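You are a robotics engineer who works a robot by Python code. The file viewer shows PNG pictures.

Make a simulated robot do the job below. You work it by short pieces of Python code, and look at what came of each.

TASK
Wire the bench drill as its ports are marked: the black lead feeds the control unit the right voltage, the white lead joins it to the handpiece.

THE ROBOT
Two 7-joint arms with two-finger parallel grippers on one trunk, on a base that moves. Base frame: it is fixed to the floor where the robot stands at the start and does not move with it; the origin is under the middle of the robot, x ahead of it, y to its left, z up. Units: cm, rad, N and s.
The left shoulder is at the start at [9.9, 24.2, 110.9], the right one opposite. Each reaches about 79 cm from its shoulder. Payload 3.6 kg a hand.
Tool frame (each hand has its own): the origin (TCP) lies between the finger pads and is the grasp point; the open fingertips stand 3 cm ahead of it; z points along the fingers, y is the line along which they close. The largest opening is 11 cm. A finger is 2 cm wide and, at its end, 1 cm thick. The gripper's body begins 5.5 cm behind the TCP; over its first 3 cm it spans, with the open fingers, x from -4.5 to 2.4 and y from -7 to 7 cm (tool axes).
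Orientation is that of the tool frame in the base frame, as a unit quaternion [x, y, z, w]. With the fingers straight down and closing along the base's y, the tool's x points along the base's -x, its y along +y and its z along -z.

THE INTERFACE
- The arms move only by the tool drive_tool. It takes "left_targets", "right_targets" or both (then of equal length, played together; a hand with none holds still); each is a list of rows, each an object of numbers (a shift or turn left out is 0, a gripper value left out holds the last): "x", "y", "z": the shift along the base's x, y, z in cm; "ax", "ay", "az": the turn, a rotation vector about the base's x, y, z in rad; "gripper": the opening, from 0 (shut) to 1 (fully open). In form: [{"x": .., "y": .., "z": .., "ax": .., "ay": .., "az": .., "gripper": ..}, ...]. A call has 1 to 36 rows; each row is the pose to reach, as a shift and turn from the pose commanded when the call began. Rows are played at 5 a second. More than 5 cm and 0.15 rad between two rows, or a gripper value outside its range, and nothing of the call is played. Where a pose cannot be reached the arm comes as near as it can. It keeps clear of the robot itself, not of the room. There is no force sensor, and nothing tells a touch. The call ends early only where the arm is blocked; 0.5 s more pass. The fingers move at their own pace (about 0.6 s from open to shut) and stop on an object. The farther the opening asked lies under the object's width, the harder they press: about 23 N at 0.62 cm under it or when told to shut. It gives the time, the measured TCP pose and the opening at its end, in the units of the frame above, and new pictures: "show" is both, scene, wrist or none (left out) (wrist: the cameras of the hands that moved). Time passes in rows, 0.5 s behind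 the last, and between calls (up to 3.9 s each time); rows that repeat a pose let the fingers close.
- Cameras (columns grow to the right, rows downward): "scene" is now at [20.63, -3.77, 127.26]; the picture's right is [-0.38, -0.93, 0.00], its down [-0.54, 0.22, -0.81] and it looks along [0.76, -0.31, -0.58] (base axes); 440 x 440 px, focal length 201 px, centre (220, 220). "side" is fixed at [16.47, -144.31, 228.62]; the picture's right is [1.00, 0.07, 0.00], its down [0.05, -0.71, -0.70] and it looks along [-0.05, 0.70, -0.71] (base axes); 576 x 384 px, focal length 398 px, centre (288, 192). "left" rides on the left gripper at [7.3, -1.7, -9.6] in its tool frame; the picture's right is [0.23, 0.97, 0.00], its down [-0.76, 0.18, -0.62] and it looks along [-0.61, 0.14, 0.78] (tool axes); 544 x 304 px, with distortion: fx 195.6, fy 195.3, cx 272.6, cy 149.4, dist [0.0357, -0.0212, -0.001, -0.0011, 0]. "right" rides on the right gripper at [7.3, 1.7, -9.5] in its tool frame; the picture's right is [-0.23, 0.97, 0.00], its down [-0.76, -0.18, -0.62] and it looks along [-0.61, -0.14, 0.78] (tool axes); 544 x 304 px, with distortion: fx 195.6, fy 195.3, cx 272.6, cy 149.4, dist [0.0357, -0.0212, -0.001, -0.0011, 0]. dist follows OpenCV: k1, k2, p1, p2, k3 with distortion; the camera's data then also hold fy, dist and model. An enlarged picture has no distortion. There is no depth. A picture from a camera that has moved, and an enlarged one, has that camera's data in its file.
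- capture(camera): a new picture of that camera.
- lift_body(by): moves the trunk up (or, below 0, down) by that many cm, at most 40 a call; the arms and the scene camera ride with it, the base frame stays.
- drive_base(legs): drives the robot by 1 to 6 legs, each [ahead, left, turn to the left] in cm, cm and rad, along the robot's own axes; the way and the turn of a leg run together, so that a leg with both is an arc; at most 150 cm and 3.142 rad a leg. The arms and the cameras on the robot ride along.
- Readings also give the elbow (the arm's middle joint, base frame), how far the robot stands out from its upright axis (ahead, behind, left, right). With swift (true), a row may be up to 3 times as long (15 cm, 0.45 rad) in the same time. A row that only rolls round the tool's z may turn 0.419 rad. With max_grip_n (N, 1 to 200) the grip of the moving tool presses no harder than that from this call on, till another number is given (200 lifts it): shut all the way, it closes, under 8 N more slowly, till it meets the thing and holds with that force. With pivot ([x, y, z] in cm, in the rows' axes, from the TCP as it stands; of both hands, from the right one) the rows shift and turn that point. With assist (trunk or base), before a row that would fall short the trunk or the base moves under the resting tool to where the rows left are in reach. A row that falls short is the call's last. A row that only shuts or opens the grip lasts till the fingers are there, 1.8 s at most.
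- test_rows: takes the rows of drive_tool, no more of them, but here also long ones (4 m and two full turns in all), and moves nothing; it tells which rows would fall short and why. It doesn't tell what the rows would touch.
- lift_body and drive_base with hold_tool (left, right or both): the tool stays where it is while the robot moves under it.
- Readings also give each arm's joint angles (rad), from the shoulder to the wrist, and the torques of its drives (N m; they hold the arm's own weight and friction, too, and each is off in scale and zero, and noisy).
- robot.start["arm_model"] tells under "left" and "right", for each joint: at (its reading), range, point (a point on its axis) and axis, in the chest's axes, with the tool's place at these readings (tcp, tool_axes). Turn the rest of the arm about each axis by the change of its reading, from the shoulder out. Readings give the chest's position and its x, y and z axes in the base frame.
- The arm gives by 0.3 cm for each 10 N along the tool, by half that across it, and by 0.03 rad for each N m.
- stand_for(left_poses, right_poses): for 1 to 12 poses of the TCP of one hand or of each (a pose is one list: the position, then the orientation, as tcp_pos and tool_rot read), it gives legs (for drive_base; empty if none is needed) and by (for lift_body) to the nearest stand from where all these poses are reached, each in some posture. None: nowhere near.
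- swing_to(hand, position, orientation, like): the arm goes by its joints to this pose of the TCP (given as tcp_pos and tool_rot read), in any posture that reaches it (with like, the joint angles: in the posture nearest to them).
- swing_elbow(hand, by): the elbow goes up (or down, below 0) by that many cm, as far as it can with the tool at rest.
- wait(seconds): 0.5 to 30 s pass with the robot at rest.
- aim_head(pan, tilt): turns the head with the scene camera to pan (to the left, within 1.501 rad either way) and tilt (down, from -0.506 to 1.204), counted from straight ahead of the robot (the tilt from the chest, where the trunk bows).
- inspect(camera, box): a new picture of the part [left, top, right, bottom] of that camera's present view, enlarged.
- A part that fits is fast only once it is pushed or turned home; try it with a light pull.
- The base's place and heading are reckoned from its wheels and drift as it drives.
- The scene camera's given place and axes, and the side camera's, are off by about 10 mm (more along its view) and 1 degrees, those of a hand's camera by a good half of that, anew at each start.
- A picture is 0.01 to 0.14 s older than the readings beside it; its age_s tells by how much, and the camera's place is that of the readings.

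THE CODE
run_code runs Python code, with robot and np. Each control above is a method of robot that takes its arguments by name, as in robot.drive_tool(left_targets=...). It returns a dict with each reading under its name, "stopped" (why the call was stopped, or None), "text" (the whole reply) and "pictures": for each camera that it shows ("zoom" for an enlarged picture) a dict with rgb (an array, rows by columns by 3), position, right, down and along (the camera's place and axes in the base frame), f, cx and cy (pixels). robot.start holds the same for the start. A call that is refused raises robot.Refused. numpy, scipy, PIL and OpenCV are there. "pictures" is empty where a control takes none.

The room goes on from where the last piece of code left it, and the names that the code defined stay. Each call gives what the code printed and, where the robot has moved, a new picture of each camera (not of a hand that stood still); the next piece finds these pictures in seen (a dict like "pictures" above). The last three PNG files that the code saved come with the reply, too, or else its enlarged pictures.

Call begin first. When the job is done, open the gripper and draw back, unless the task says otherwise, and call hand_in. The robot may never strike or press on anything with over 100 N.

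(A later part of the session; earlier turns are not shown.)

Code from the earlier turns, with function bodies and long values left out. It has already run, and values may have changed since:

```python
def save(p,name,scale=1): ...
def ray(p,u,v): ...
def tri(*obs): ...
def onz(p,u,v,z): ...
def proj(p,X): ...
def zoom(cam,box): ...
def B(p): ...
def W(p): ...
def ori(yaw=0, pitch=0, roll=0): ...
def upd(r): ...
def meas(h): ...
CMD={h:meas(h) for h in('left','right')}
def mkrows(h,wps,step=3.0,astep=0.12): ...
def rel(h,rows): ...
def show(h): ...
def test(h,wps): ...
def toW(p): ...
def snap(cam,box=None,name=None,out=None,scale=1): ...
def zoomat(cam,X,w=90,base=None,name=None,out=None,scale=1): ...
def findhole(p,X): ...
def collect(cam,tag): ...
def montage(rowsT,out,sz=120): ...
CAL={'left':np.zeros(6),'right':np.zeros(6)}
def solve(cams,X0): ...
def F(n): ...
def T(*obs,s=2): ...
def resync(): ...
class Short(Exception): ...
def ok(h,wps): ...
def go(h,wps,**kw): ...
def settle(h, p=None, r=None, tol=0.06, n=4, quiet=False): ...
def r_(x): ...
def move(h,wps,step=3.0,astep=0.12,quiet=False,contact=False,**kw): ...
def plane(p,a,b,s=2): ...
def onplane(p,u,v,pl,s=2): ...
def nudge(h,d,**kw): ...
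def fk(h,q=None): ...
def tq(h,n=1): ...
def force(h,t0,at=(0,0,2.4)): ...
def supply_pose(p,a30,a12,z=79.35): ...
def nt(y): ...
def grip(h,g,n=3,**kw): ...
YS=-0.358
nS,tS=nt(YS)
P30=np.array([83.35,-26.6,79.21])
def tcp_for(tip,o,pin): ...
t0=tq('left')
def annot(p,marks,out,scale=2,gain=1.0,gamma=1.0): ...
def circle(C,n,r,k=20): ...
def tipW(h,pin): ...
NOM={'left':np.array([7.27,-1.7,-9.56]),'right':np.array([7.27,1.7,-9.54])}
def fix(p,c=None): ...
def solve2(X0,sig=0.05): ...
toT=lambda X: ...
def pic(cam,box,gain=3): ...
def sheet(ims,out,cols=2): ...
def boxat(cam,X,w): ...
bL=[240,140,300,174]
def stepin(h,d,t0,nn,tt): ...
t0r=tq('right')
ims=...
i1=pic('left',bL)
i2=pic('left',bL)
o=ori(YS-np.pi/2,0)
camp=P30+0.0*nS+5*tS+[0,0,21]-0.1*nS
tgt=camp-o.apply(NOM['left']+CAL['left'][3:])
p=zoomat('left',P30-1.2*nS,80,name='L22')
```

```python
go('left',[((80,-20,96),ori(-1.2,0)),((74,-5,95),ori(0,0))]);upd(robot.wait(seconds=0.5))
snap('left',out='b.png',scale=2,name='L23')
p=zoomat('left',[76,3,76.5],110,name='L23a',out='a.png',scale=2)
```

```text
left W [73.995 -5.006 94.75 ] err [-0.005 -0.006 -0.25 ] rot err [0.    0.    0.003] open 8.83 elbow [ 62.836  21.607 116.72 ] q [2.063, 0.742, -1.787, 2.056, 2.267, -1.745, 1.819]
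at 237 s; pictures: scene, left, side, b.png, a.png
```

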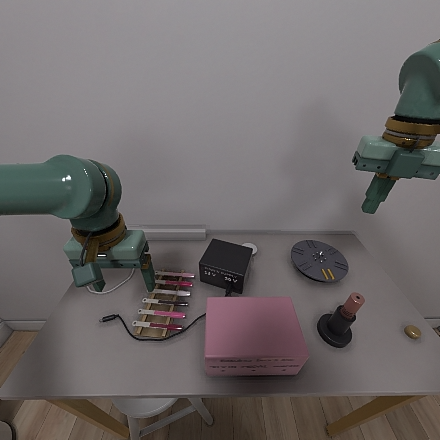

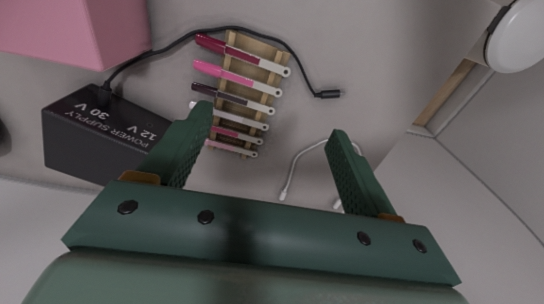

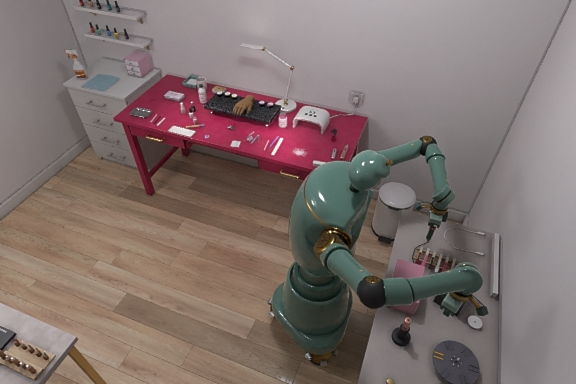

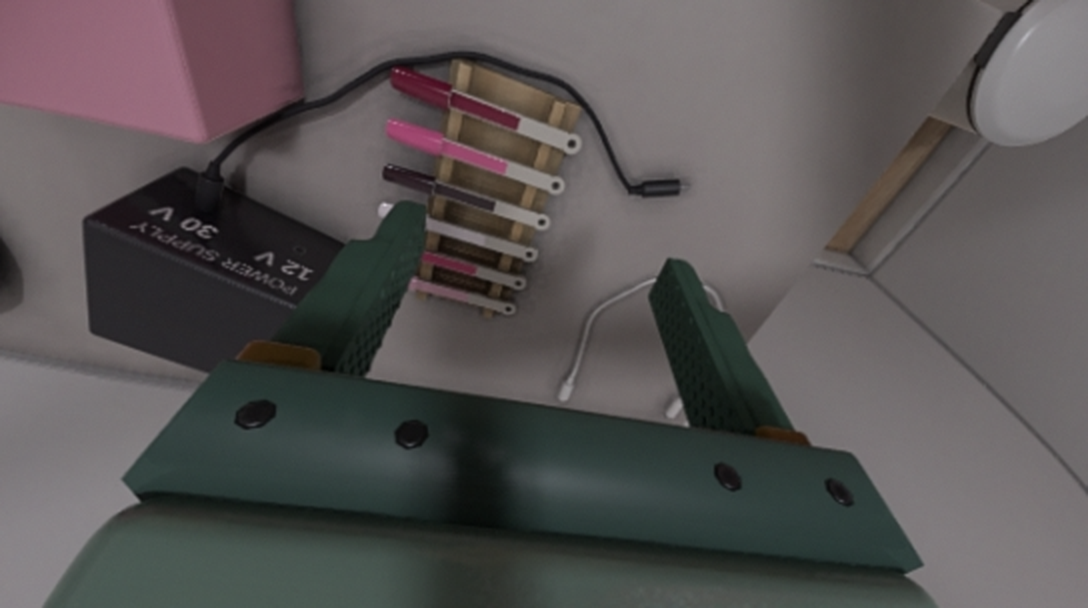

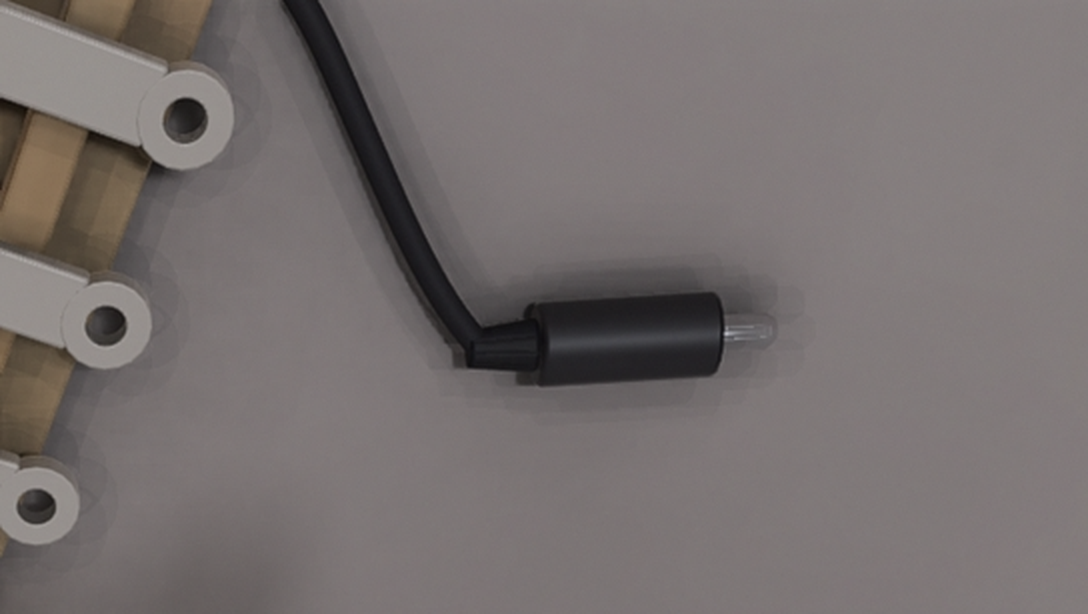

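```python
p=F('L23a');print(onz(p,537/2,345/2,76.5),onz(p,718/2,333/2,76.5))
r=upd(robot.drive_base(legs=[[-10,0,0]]));print(r['stopped'],r['robot x, y, heading']);upd(robot.wait(seconds=0.5));resync()
go('left',[((60,-18,95),ori(0,0.1),1.0),((58,-26,88),ori(0,0.15))]);upd(robot.wait(seconds=0.5))
snap('left',out='c.png',scale=2,name='L24')
zoomat('left',[64,-30,80],220,name='L24a',out='a.png',scale=2)
go('left',[((57,-20,86),ori(-0.6,0.25))]);upd(robot.wait(seconds=0.5))
zoomat('left',[64,-30,80],220,name='L25a',out='b.png',scale=2)
```

```text
[76.123  2.733 76.5  ] [75.335  5.252 76.5  ]
None [12.32, -26.3, -0.265]
left W [ 58.01  -25.658  87.89 ] err [ 0.01   0.342 -0.11 ] rot err [ 0.009 -0.     0.005] open 10.98 elbow [ 59.74    1.071 115.66 ] q [1.969, 0.037, -1.862, 1.93, 1.948, -1.543, 2.344]
left W [ 56.948 -19.939  85.85 ] err [-0.052  0.061 -0.15 ] rot err [-0.002 -0.002 -0.001] open 10.98 elbow [ 59.249  10.055 111.4  ] q [1.852, 0.319, -1.854, 2.222, 1.632, -1.506, 1.808]
at 244 s; pictures: scene, right, left, side, c.png, a.png, b.png
```

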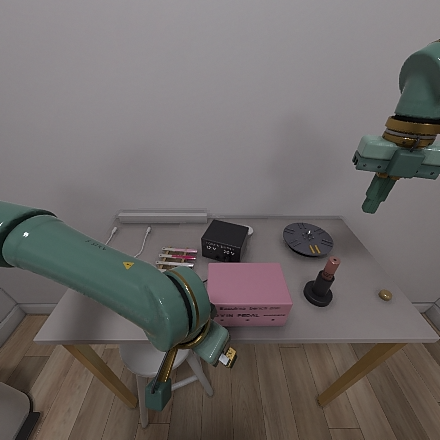

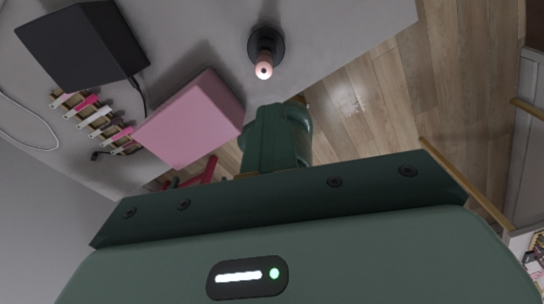

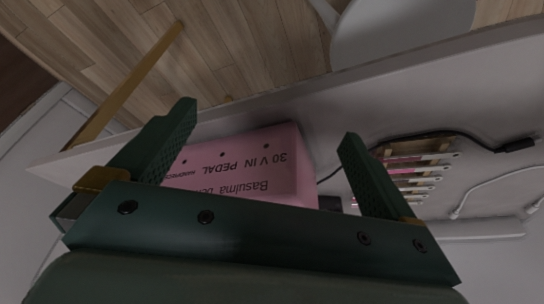

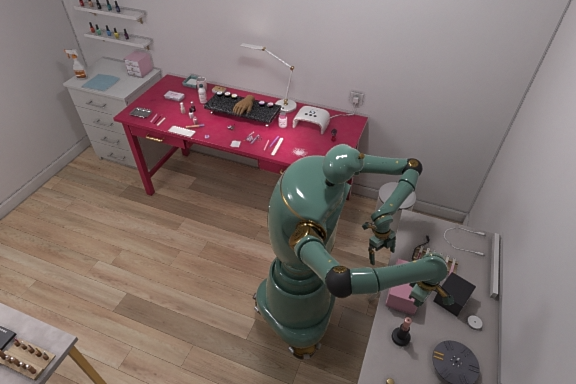

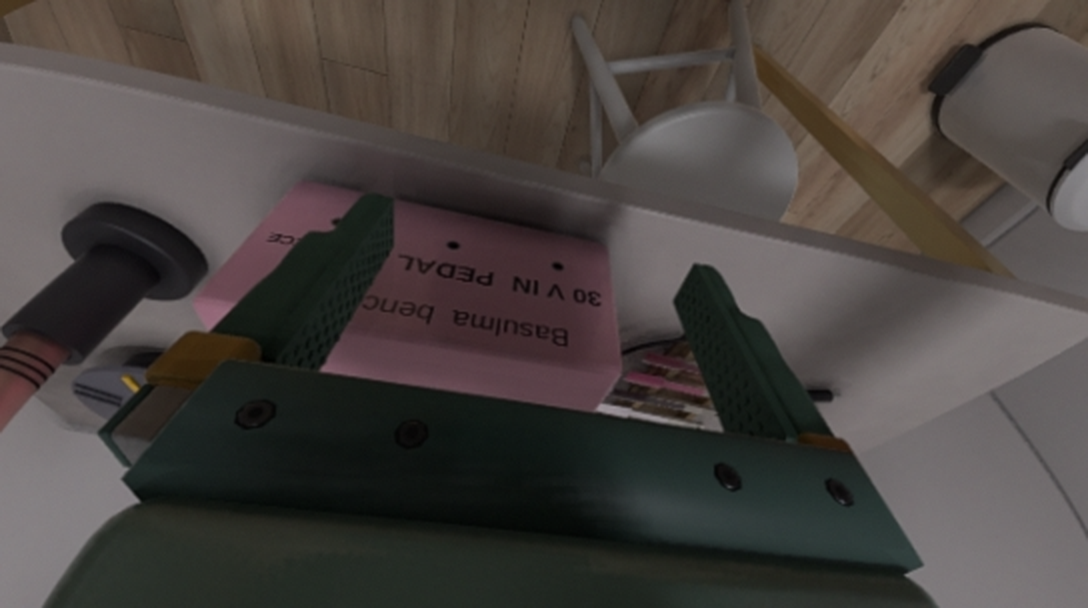

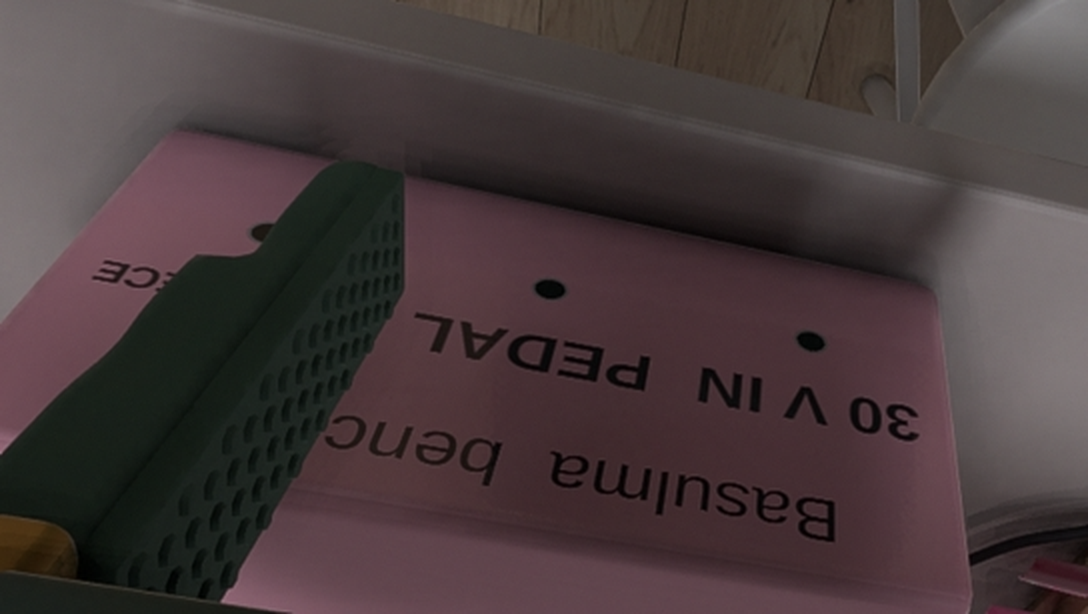

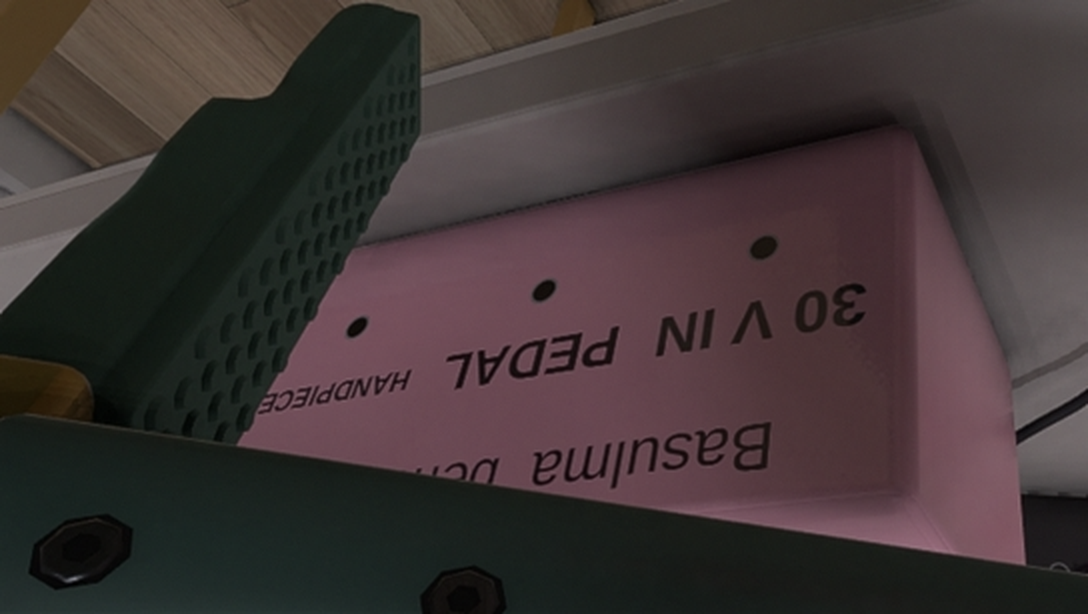

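```python
go('left',[((58,-22,93),ori(-0.3,0.1)),((65,-27,93),ori(0,0.0))]);upd(robot.wait(seconds=0.5))
zoomat('left',[64,-30,80],220,name='L26a',out='b.png',scale=2)
print('30VIN',T(('L24a',811,341),('L25a',763,247)))
print('PEDAL',T(('L24a',550,289),('L25a',544,291)))
print('HP',T(('L24a',266,233),('L25a',357,327)))
go('left',[((68,-10,96),ori(-0.8,0),0.3),((73,2,92),ori(-2.0,0))])
go('left',[((75.7,3.5,88),ori(-4.3,0.04))],astep=0.15);upd(robot.wait(seconds=0.5))
zoomat('left',[75.7,4,76.5],90,name='L27a',out='a.png',scale=2)
```

```text
left W [ 64.968 -26.987  92.89 ] err [-0.032  0.013 -0.11 ] rot err [ 0.003  0.007 -0.001] open 10.98 elbow [ 59.425   0.648 117.44 ] q [2.023, 0.028, -1.799, 1.56, 2.297, -1.623, 1.957]
30VIN (array([ 63.67 , -23.979,  79.235]), [0.03, 0.03])
PEDAL (array([ 63.711, -29.938,  79.221]), [0.02, 0.02])
HP (array([ 63.802, -35.991,  79.135]), [0.03, 0.03])
left W [72.854  1.856 91.91 ] err [-0.146 -0.144 -0.09 ] rot err [-0.005 -0.004 -0.004] open 3.27 elbow [ 52.994  22.543 106.81 ] q [1.618, 0.771, -1.318, 1.707, 2.185, -2.114, -0.377]
left W [75.724  3.347 87.77 ] err [ 0.024 -0.153 -0.23 ] rot err [-0.004  0.002 -0.001] open 3.27 elbow [52.98  18.356 98.32 ] q [1.255, 0.588, -0.845, 1.534, 2.087, -2.546, -2.599]
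at 254 s; pictures: scene, left, side, b.png, a.png
```

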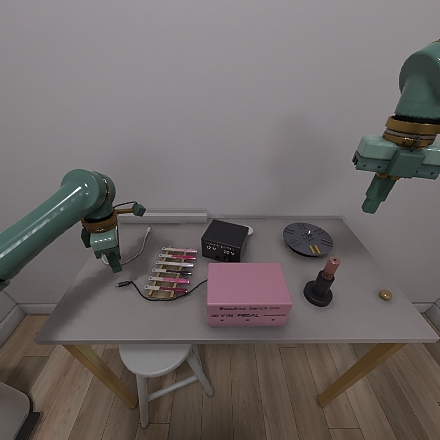

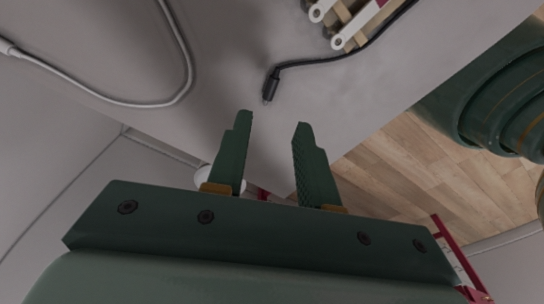

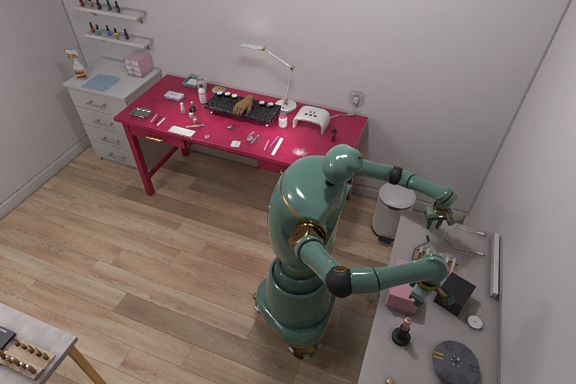

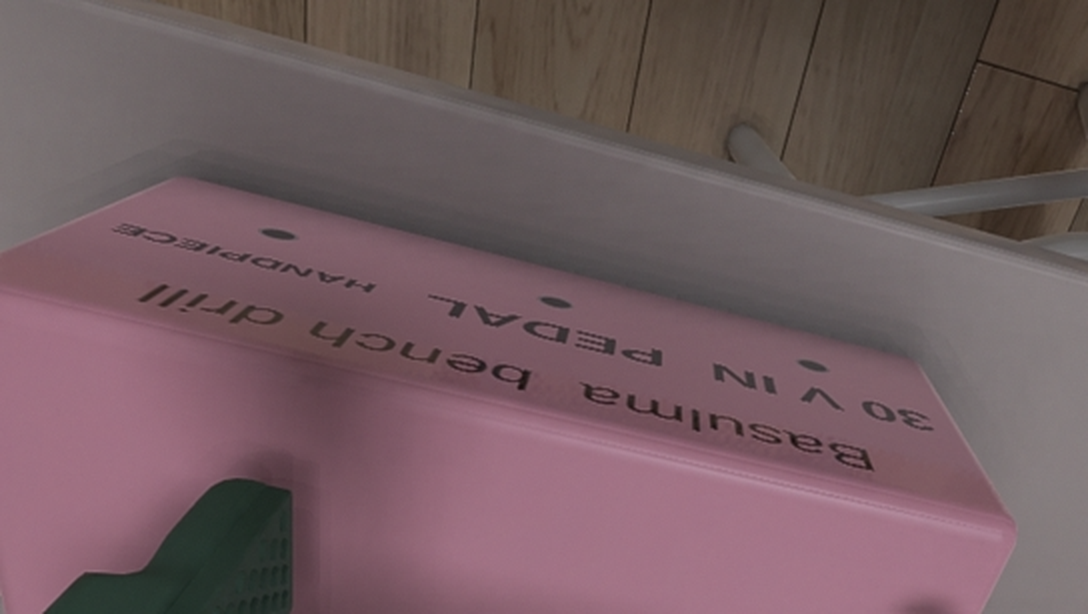

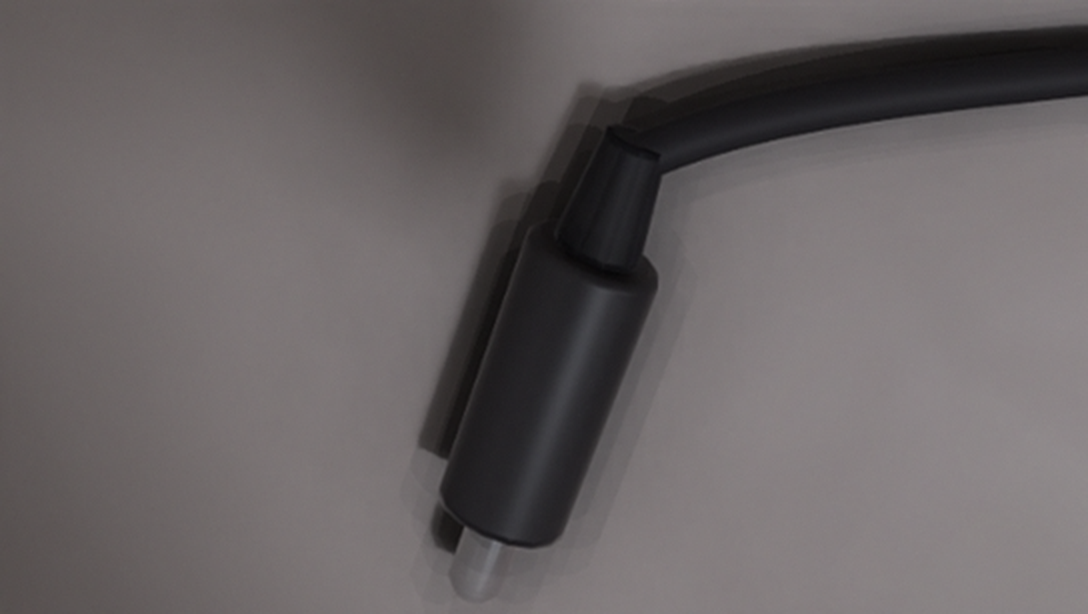

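```python
PIN30=T(('L24a',811,341),('L25a',763,247),('L26a',812,366));PHP=T(('L24a',266,233),('L25a',357,327),('L26a',279,234));print(PIN30,PHP)
def grasp_plug(h,bk,fr,pitch=0.04,back=0.3,yaw_near=0.0,op=0.3):
    ax=(fr-bk);ax[2]=0;ax/=np.linalg.norm(ax);yg=np.arctan2(ax[1],ax[0]);print('len',np.linalg.norm(fr-bk),'yaw',yg)
    oG=ori(yg,pitch);gp=(bk+fr)/2-back*ax
    # lowest finger corner 0.08 above the table
    low=min(oG.apply([x,0,3])[2] for x in(-1,1))
    tcpG=gp-oG.apply([0,0,2.5]);tcpG[2]=75.93+0.08-low
    off=CMD[h][0]-meas(h)[0]
    go(h,[(tcpG+[0,0,2.5]+off,oG,op)],step=2)
    nudge(h,tcpG+[0,0,0.7]-meas(h)[0],step=1,quiet=True)
    settle(h,tcpG+[0,0,0.7],oG,tol=0.12)
    return ax,oG,tcpG
def touch_down(h,zmin):
    t0=tq(h)
    for i in range(8):
        nudge(h,[0,0,-0.17],quiet=True);pm=meas(h)[0];f=force(h,t0);print(pm,f)
        if f[2]<-5 or pm[2]<zmin: break
p=F('L27a');bk=onz(p,592/2,256/2,76.5);fr=onz(p,502/2,513/2,76.5);print(bk,fr)
ax,oG,tcpG=grasp_plug('left',bk,fr)
snap('left',[210,90,330,158],name='L28',out='a.png',scale=2)
touch_down('left',78.7)
nudge('left',[0,0,0.28])
snap('left',[210,90,330,158],name='L28b',out='b.png',scale=2)
```

```text
(array([ 63.76 , -23.981,  79.17 ]), [0.03, 0.06, 0.04]) (array([ 63.782, -35.945,  79.163]), [0.04, 0.04, 0.04])
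[76.033  3.012 76.5  ] [75.246  5.419 76.5  ]
len 2.53226826287155 yaw 1.8866038647599552
left W [75.667  3.872 81.63 ] err [-0.025 -0.103 -0.098] rot err [-0.005 -0.001  0.004] open 3.27 elbow [51.447 16.417 93.97 ] q [1.07, 0.522, -0.717, 1.487, 1.806, -2.443, -2.882]
settled [75.716  3.844 79.82 ] err [-0.047  0.009  0.072] [-0.002  0.    -0.005] cmd off [-0.032  0.077  0.32 ]
[75.866  4.012 79.77 ] [ 0.176 -0.148  0.54 ]
[75.716  3.917 79.58 ] [ 1.355 -0.377 -0.678]
[75.709  3.905 79.43 ] [ 0.801 -0.185  0.153]
[75.644  3.771 79.06 ] [ 0.667  0.078 -0.768]
[75.814  3.758 79.06 ] [0.365 0.006 0.099]
[75.829  3.742 79.01 ] [-2.311  0.101 -2.651]
[75.829  3.742 79.01 ] [ 0.592 -0.611 -7.545]
left W [75.851  3.737 79.02 ] err [ 0.119 -0.176 -0.137] rot err [-0.008 -0.001  0.002] open 3.22 elbow [50.815 15.611 92.44 ] q [1.021, 0.492, -0.693, 1.45, 1.693, -2.37, -2.979]
at 262 s; pictures: scene, left, side, a.png, b.png
```

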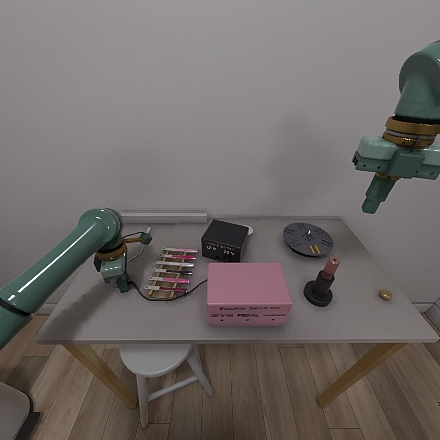

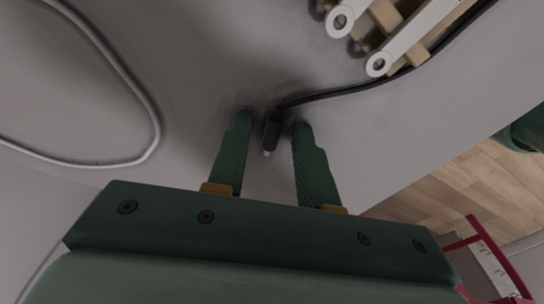

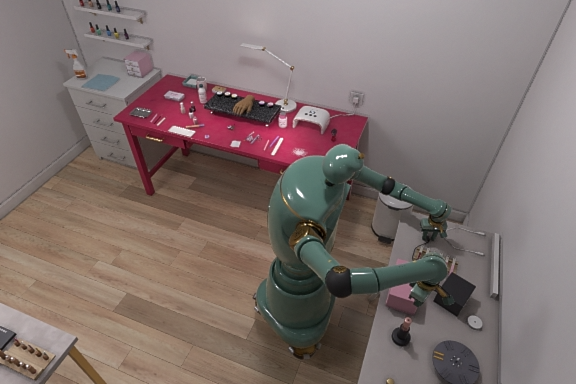

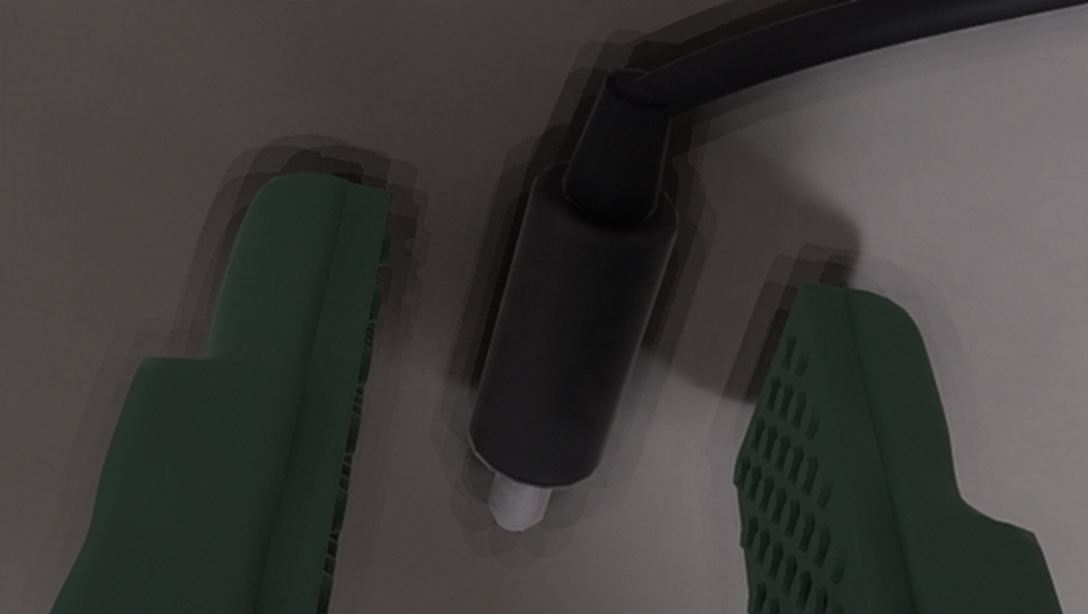

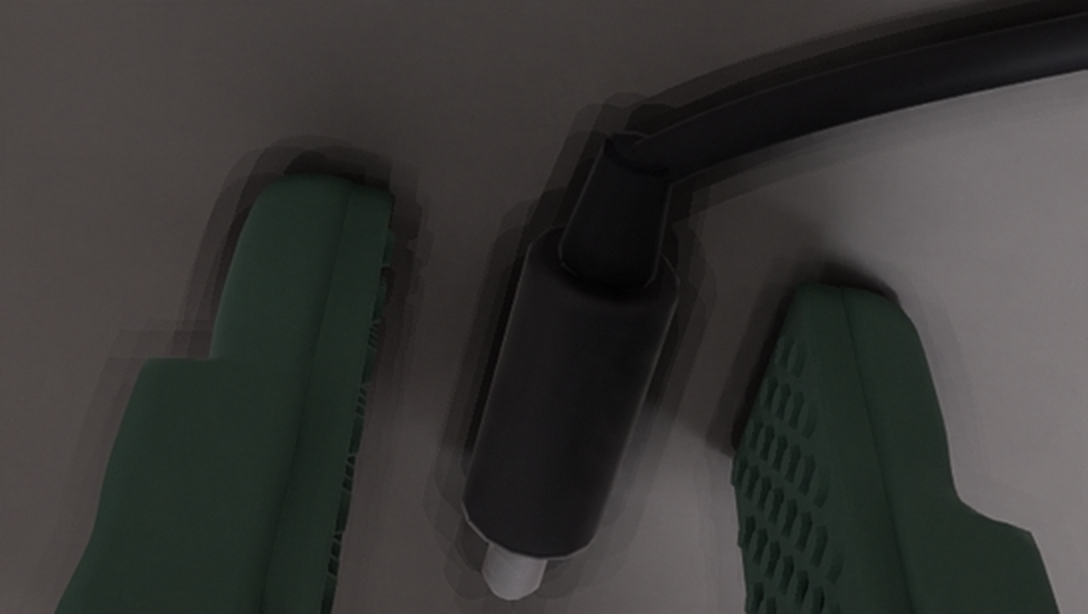

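```python
nudge('left',[0,0,0.14],quiet=True)
grip('left',0.0,4)
snap('left',[210,95,330,163],name='L29',out='a.png',scale=2)
nudge('left',[-0.5,-0.5,3],step=1)
go('left',[((70,0,83),ori(-4.0,0.04)),((64,-6,83.5),ori(-3.5,0.04))],step=1.5,astep=0.1);upd(robot.wait(seconds=0.5))
snap('left',[210,95,330,163],name='L30',out='b.png',scale=2)
snap('scene',[110,210,290,390],out='c.png',scale=2)
```

```text
left W [75.698  3.87  79.15 ] err [-0.034 -0.043 -0.147] rot err [-0.008 -0.001 -0.001] open 1.11 elbow [50.406 15.837 92.87 ] q [1.025, 0.496, -0.696, 1.454, 1.703, -2.377, -2.971]
left W [75.283  3.179 82.19 ] err [ 0.051 -0.234 -0.107] rot err [-0.008 -0.001 -0.001] open 1.12 elbow [51.203 16.94  93.99 ] q [1.089, 0.534, -0.749, 1.52, 1.85, -2.456, -2.838]
left W [63.971 -6.005 83.39 ] err [-0.029 -0.005 -0.11 ] rot err [-0.004  0.002 -0.001] open 1.12 elbow [51.502 19.19  96.48 ] q [1.197, 0.63, -1.119, 1.984, 2.042, -2.32, -1.452]
at 268 s; pictures: scene, left, side, a.png, b.png, c.png
```

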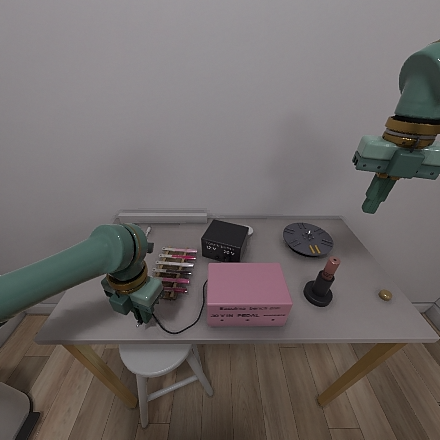

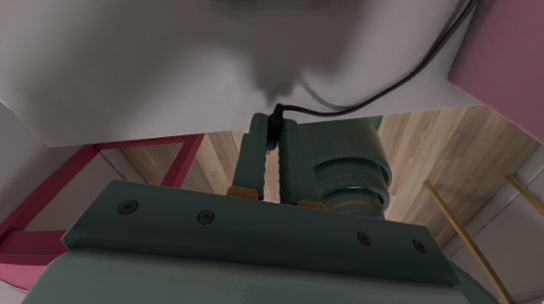

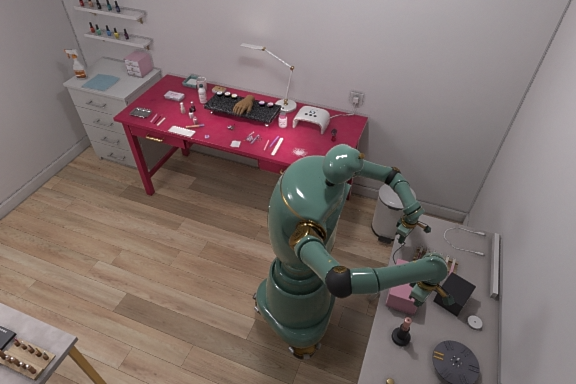

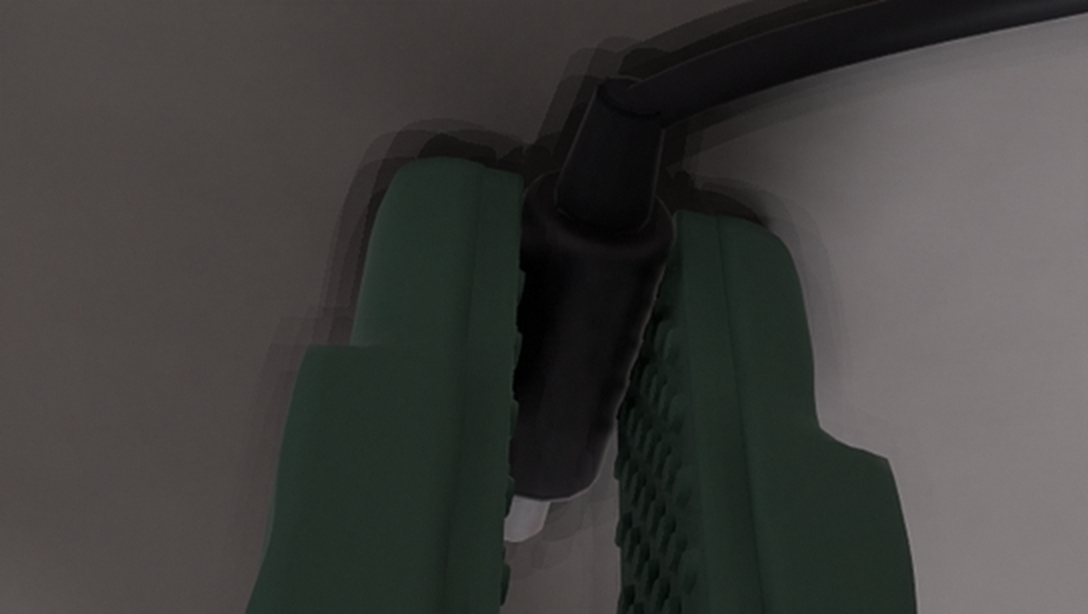

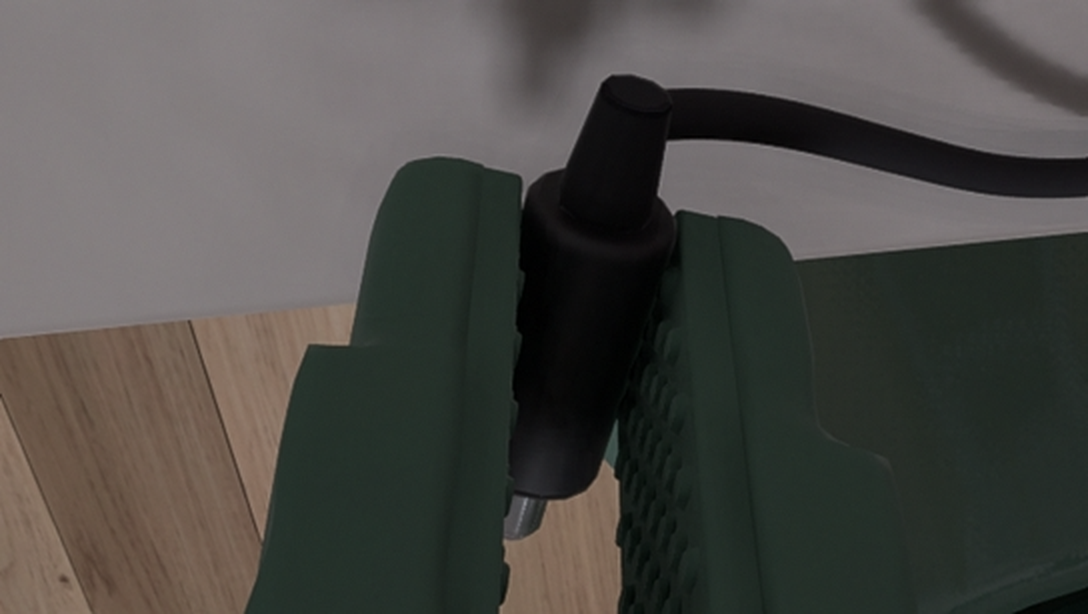

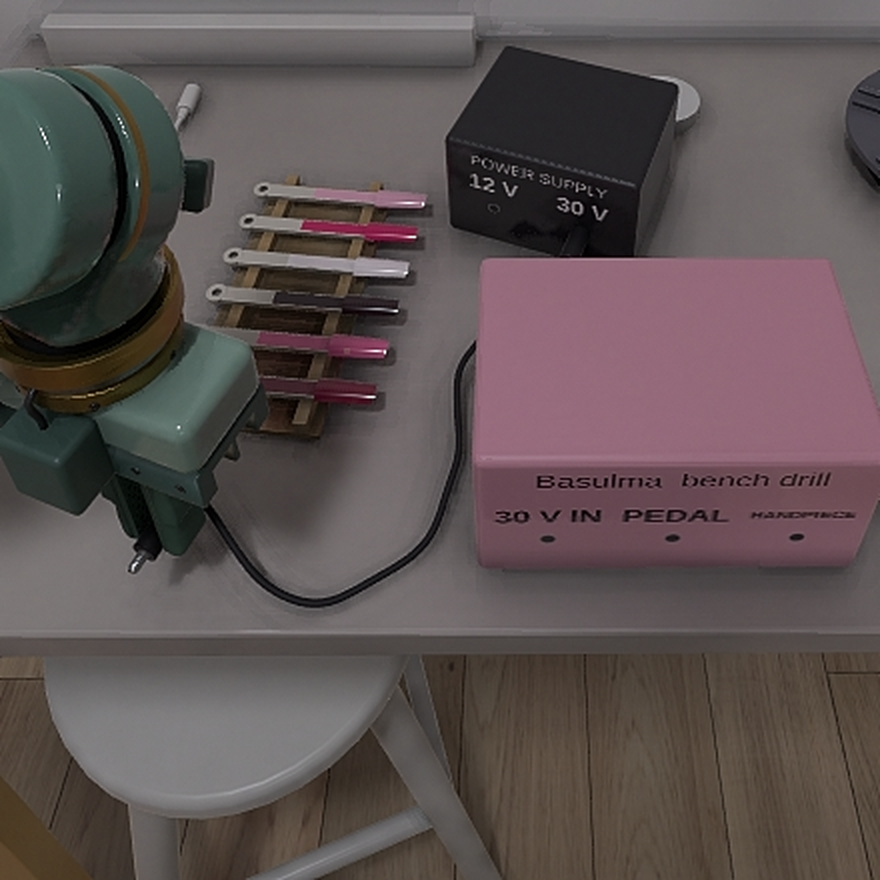

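```python
go('left',[((58,-9,83.5),ori(-3.3,0.04)),((54.5,-14,83.5),ori(-2.6,0.04)),((54,-20,83.5),ori(-1.7,0.04))],step=1.5,astep=0.1);upd(robot.wait(seconds=0.5))
snap('left',name='L31',out='a.png',scale=2)
go('left',[((55.5,-24,83.2),ori(-0.8,0.04)),((58,-24.5,82.5),ori(0,0.045))],step=1.5,astep=0.1);upd(robot.wait(seconds=0.5))
snap('left',name='L32',out='b.png',scale=2)
snap('left',[210,95,330,163],name='L32a',out='c.png',scale=2)
```

```text
left W [ 53.883 -19.956  83.4  ] err [-0.117  0.044 -0.1  ] rot err [0.002 0.001 0.001] open 1.12 elbow [ 57.696   9.193 100.76 ] q [1.459, 0.304, -1.56, 2.128, 1.902, -1.988, 0.756]
left W [ 57.885 -24.393  82.34 ] err [-0.115  0.107 -0.16 ] rot err [0.004 0.001 0.005] open 1.12 elbow [ 59.778   3.944 104.81 ] q [1.62, 0.131, -1.71, 1.869, 1.871, -1.787, 2.318]
at 278 s; pictures: scene, left, side, a.png, b.png, c.png
```

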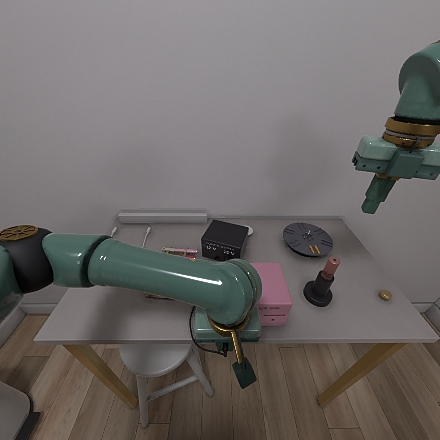

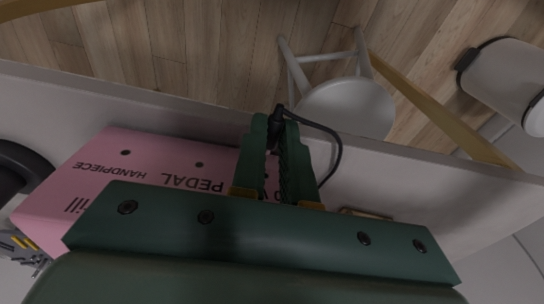

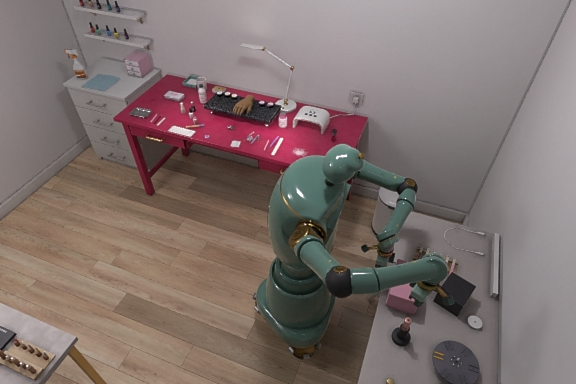

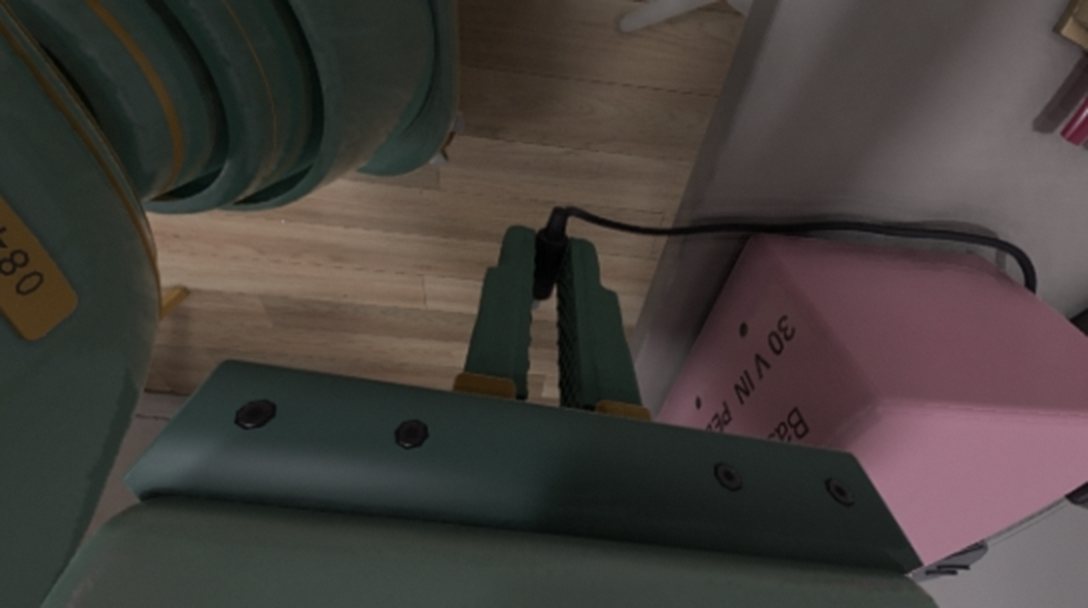

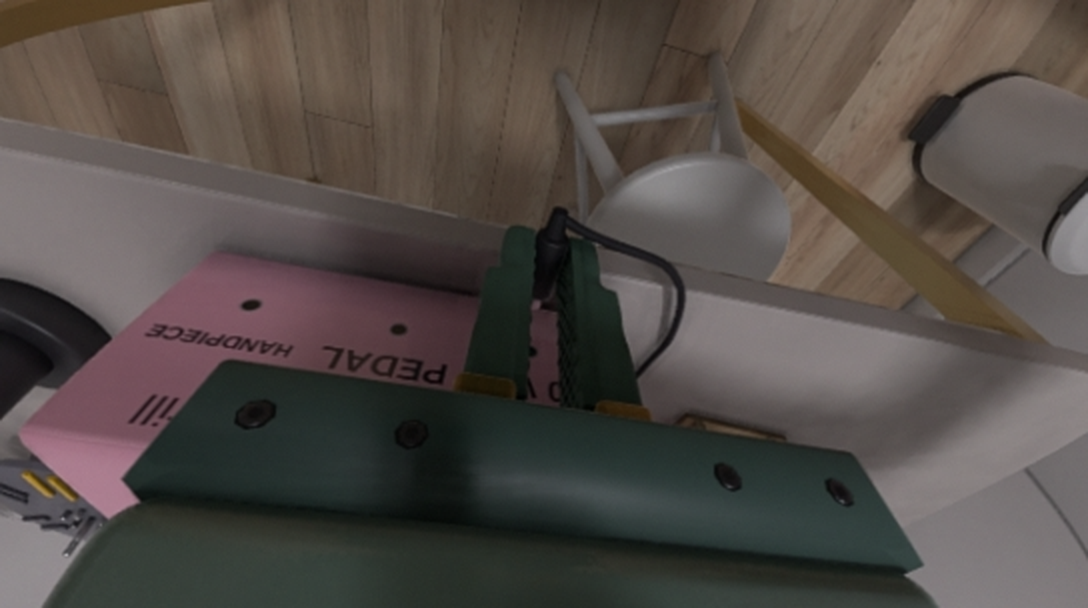

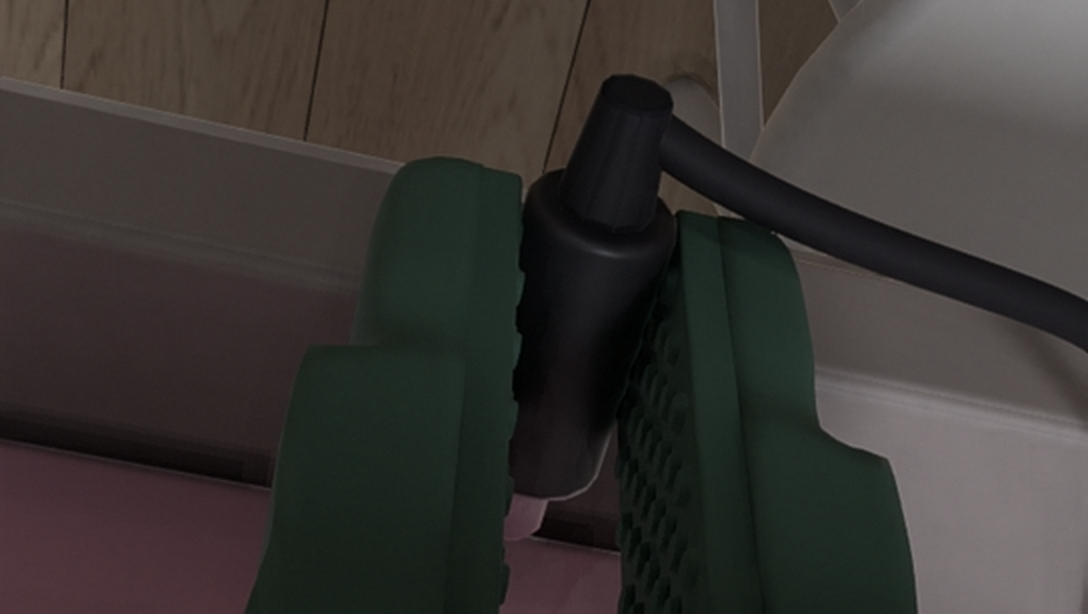

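```python
PI=PIN30[0].copy();YP=0.003;nP,tP=nt(YP)
PIN=np.array([-2.2,0.05,2.57])
oI=ori(YP,0.045)
tgt=tcp_for(PI-0.7*nP,oI,PIN)
nudge('left',tgt-meas('left')[0],step=1.0)
settle('left',tgt,oI,tol=0.12);t0=tq('left')
p=snap('left',[235,135,305,174],name='L33');q=fix(p);tip=q['tool'][0]+q['tool'][1].apply(PIN)
annot(p,[(circle(PI,nP,0.33),'red'),(tip,'lime'),(tip+nP*((PI-tip)@nP),'yellow')],'a.png',gain=1.8)
oB=ori(YP-np.pi,0.06,-0.35)
pB=np.array([77.6,-27.5,82.9])-oB.apply([0,0,3]);print(pB)
go('right',[(pB+[0,-6,14],oB),(pB+[0,0,5],oB)]);upd(robot.wait(seconds=0.5))
snap('right',name='R8',out='b.png',scale=2)
snap('side',[370,220,490,330],out='c.png',scale=2)
```

```text
left W [ 60.815 -24.269  81.68 ] err [-0.086 -0.164 -0.118] rot err [0.004 0.001 0.003] open 1.12 elbow [ 59.523   4.651 104.35 ] q [1.6, 0.147, -1.693, 1.78, 1.859, -1.775, 2.208]
settled [ 60.666 -23.968  81.6  ] err [-0.08   0.073 -0.038] [0.004 0.001 0.   ] cmd off [-0.003  0.052  0.108]
[ 77.783 -28.526  85.713]
right W [ 77.973 -28.502  90.85 ] err [0.19  0.025 0.137] rot err [ 0.    -0.007  0.002] open 0.0 elbow [ 59.133 -55.    114.18 ] q [1.948, 0.403, -1.887, 1.326, -1.457, 1.34, 0.4]
at 285 s; pictures: scene, right, left, side, a.png, b.png, c.png
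```

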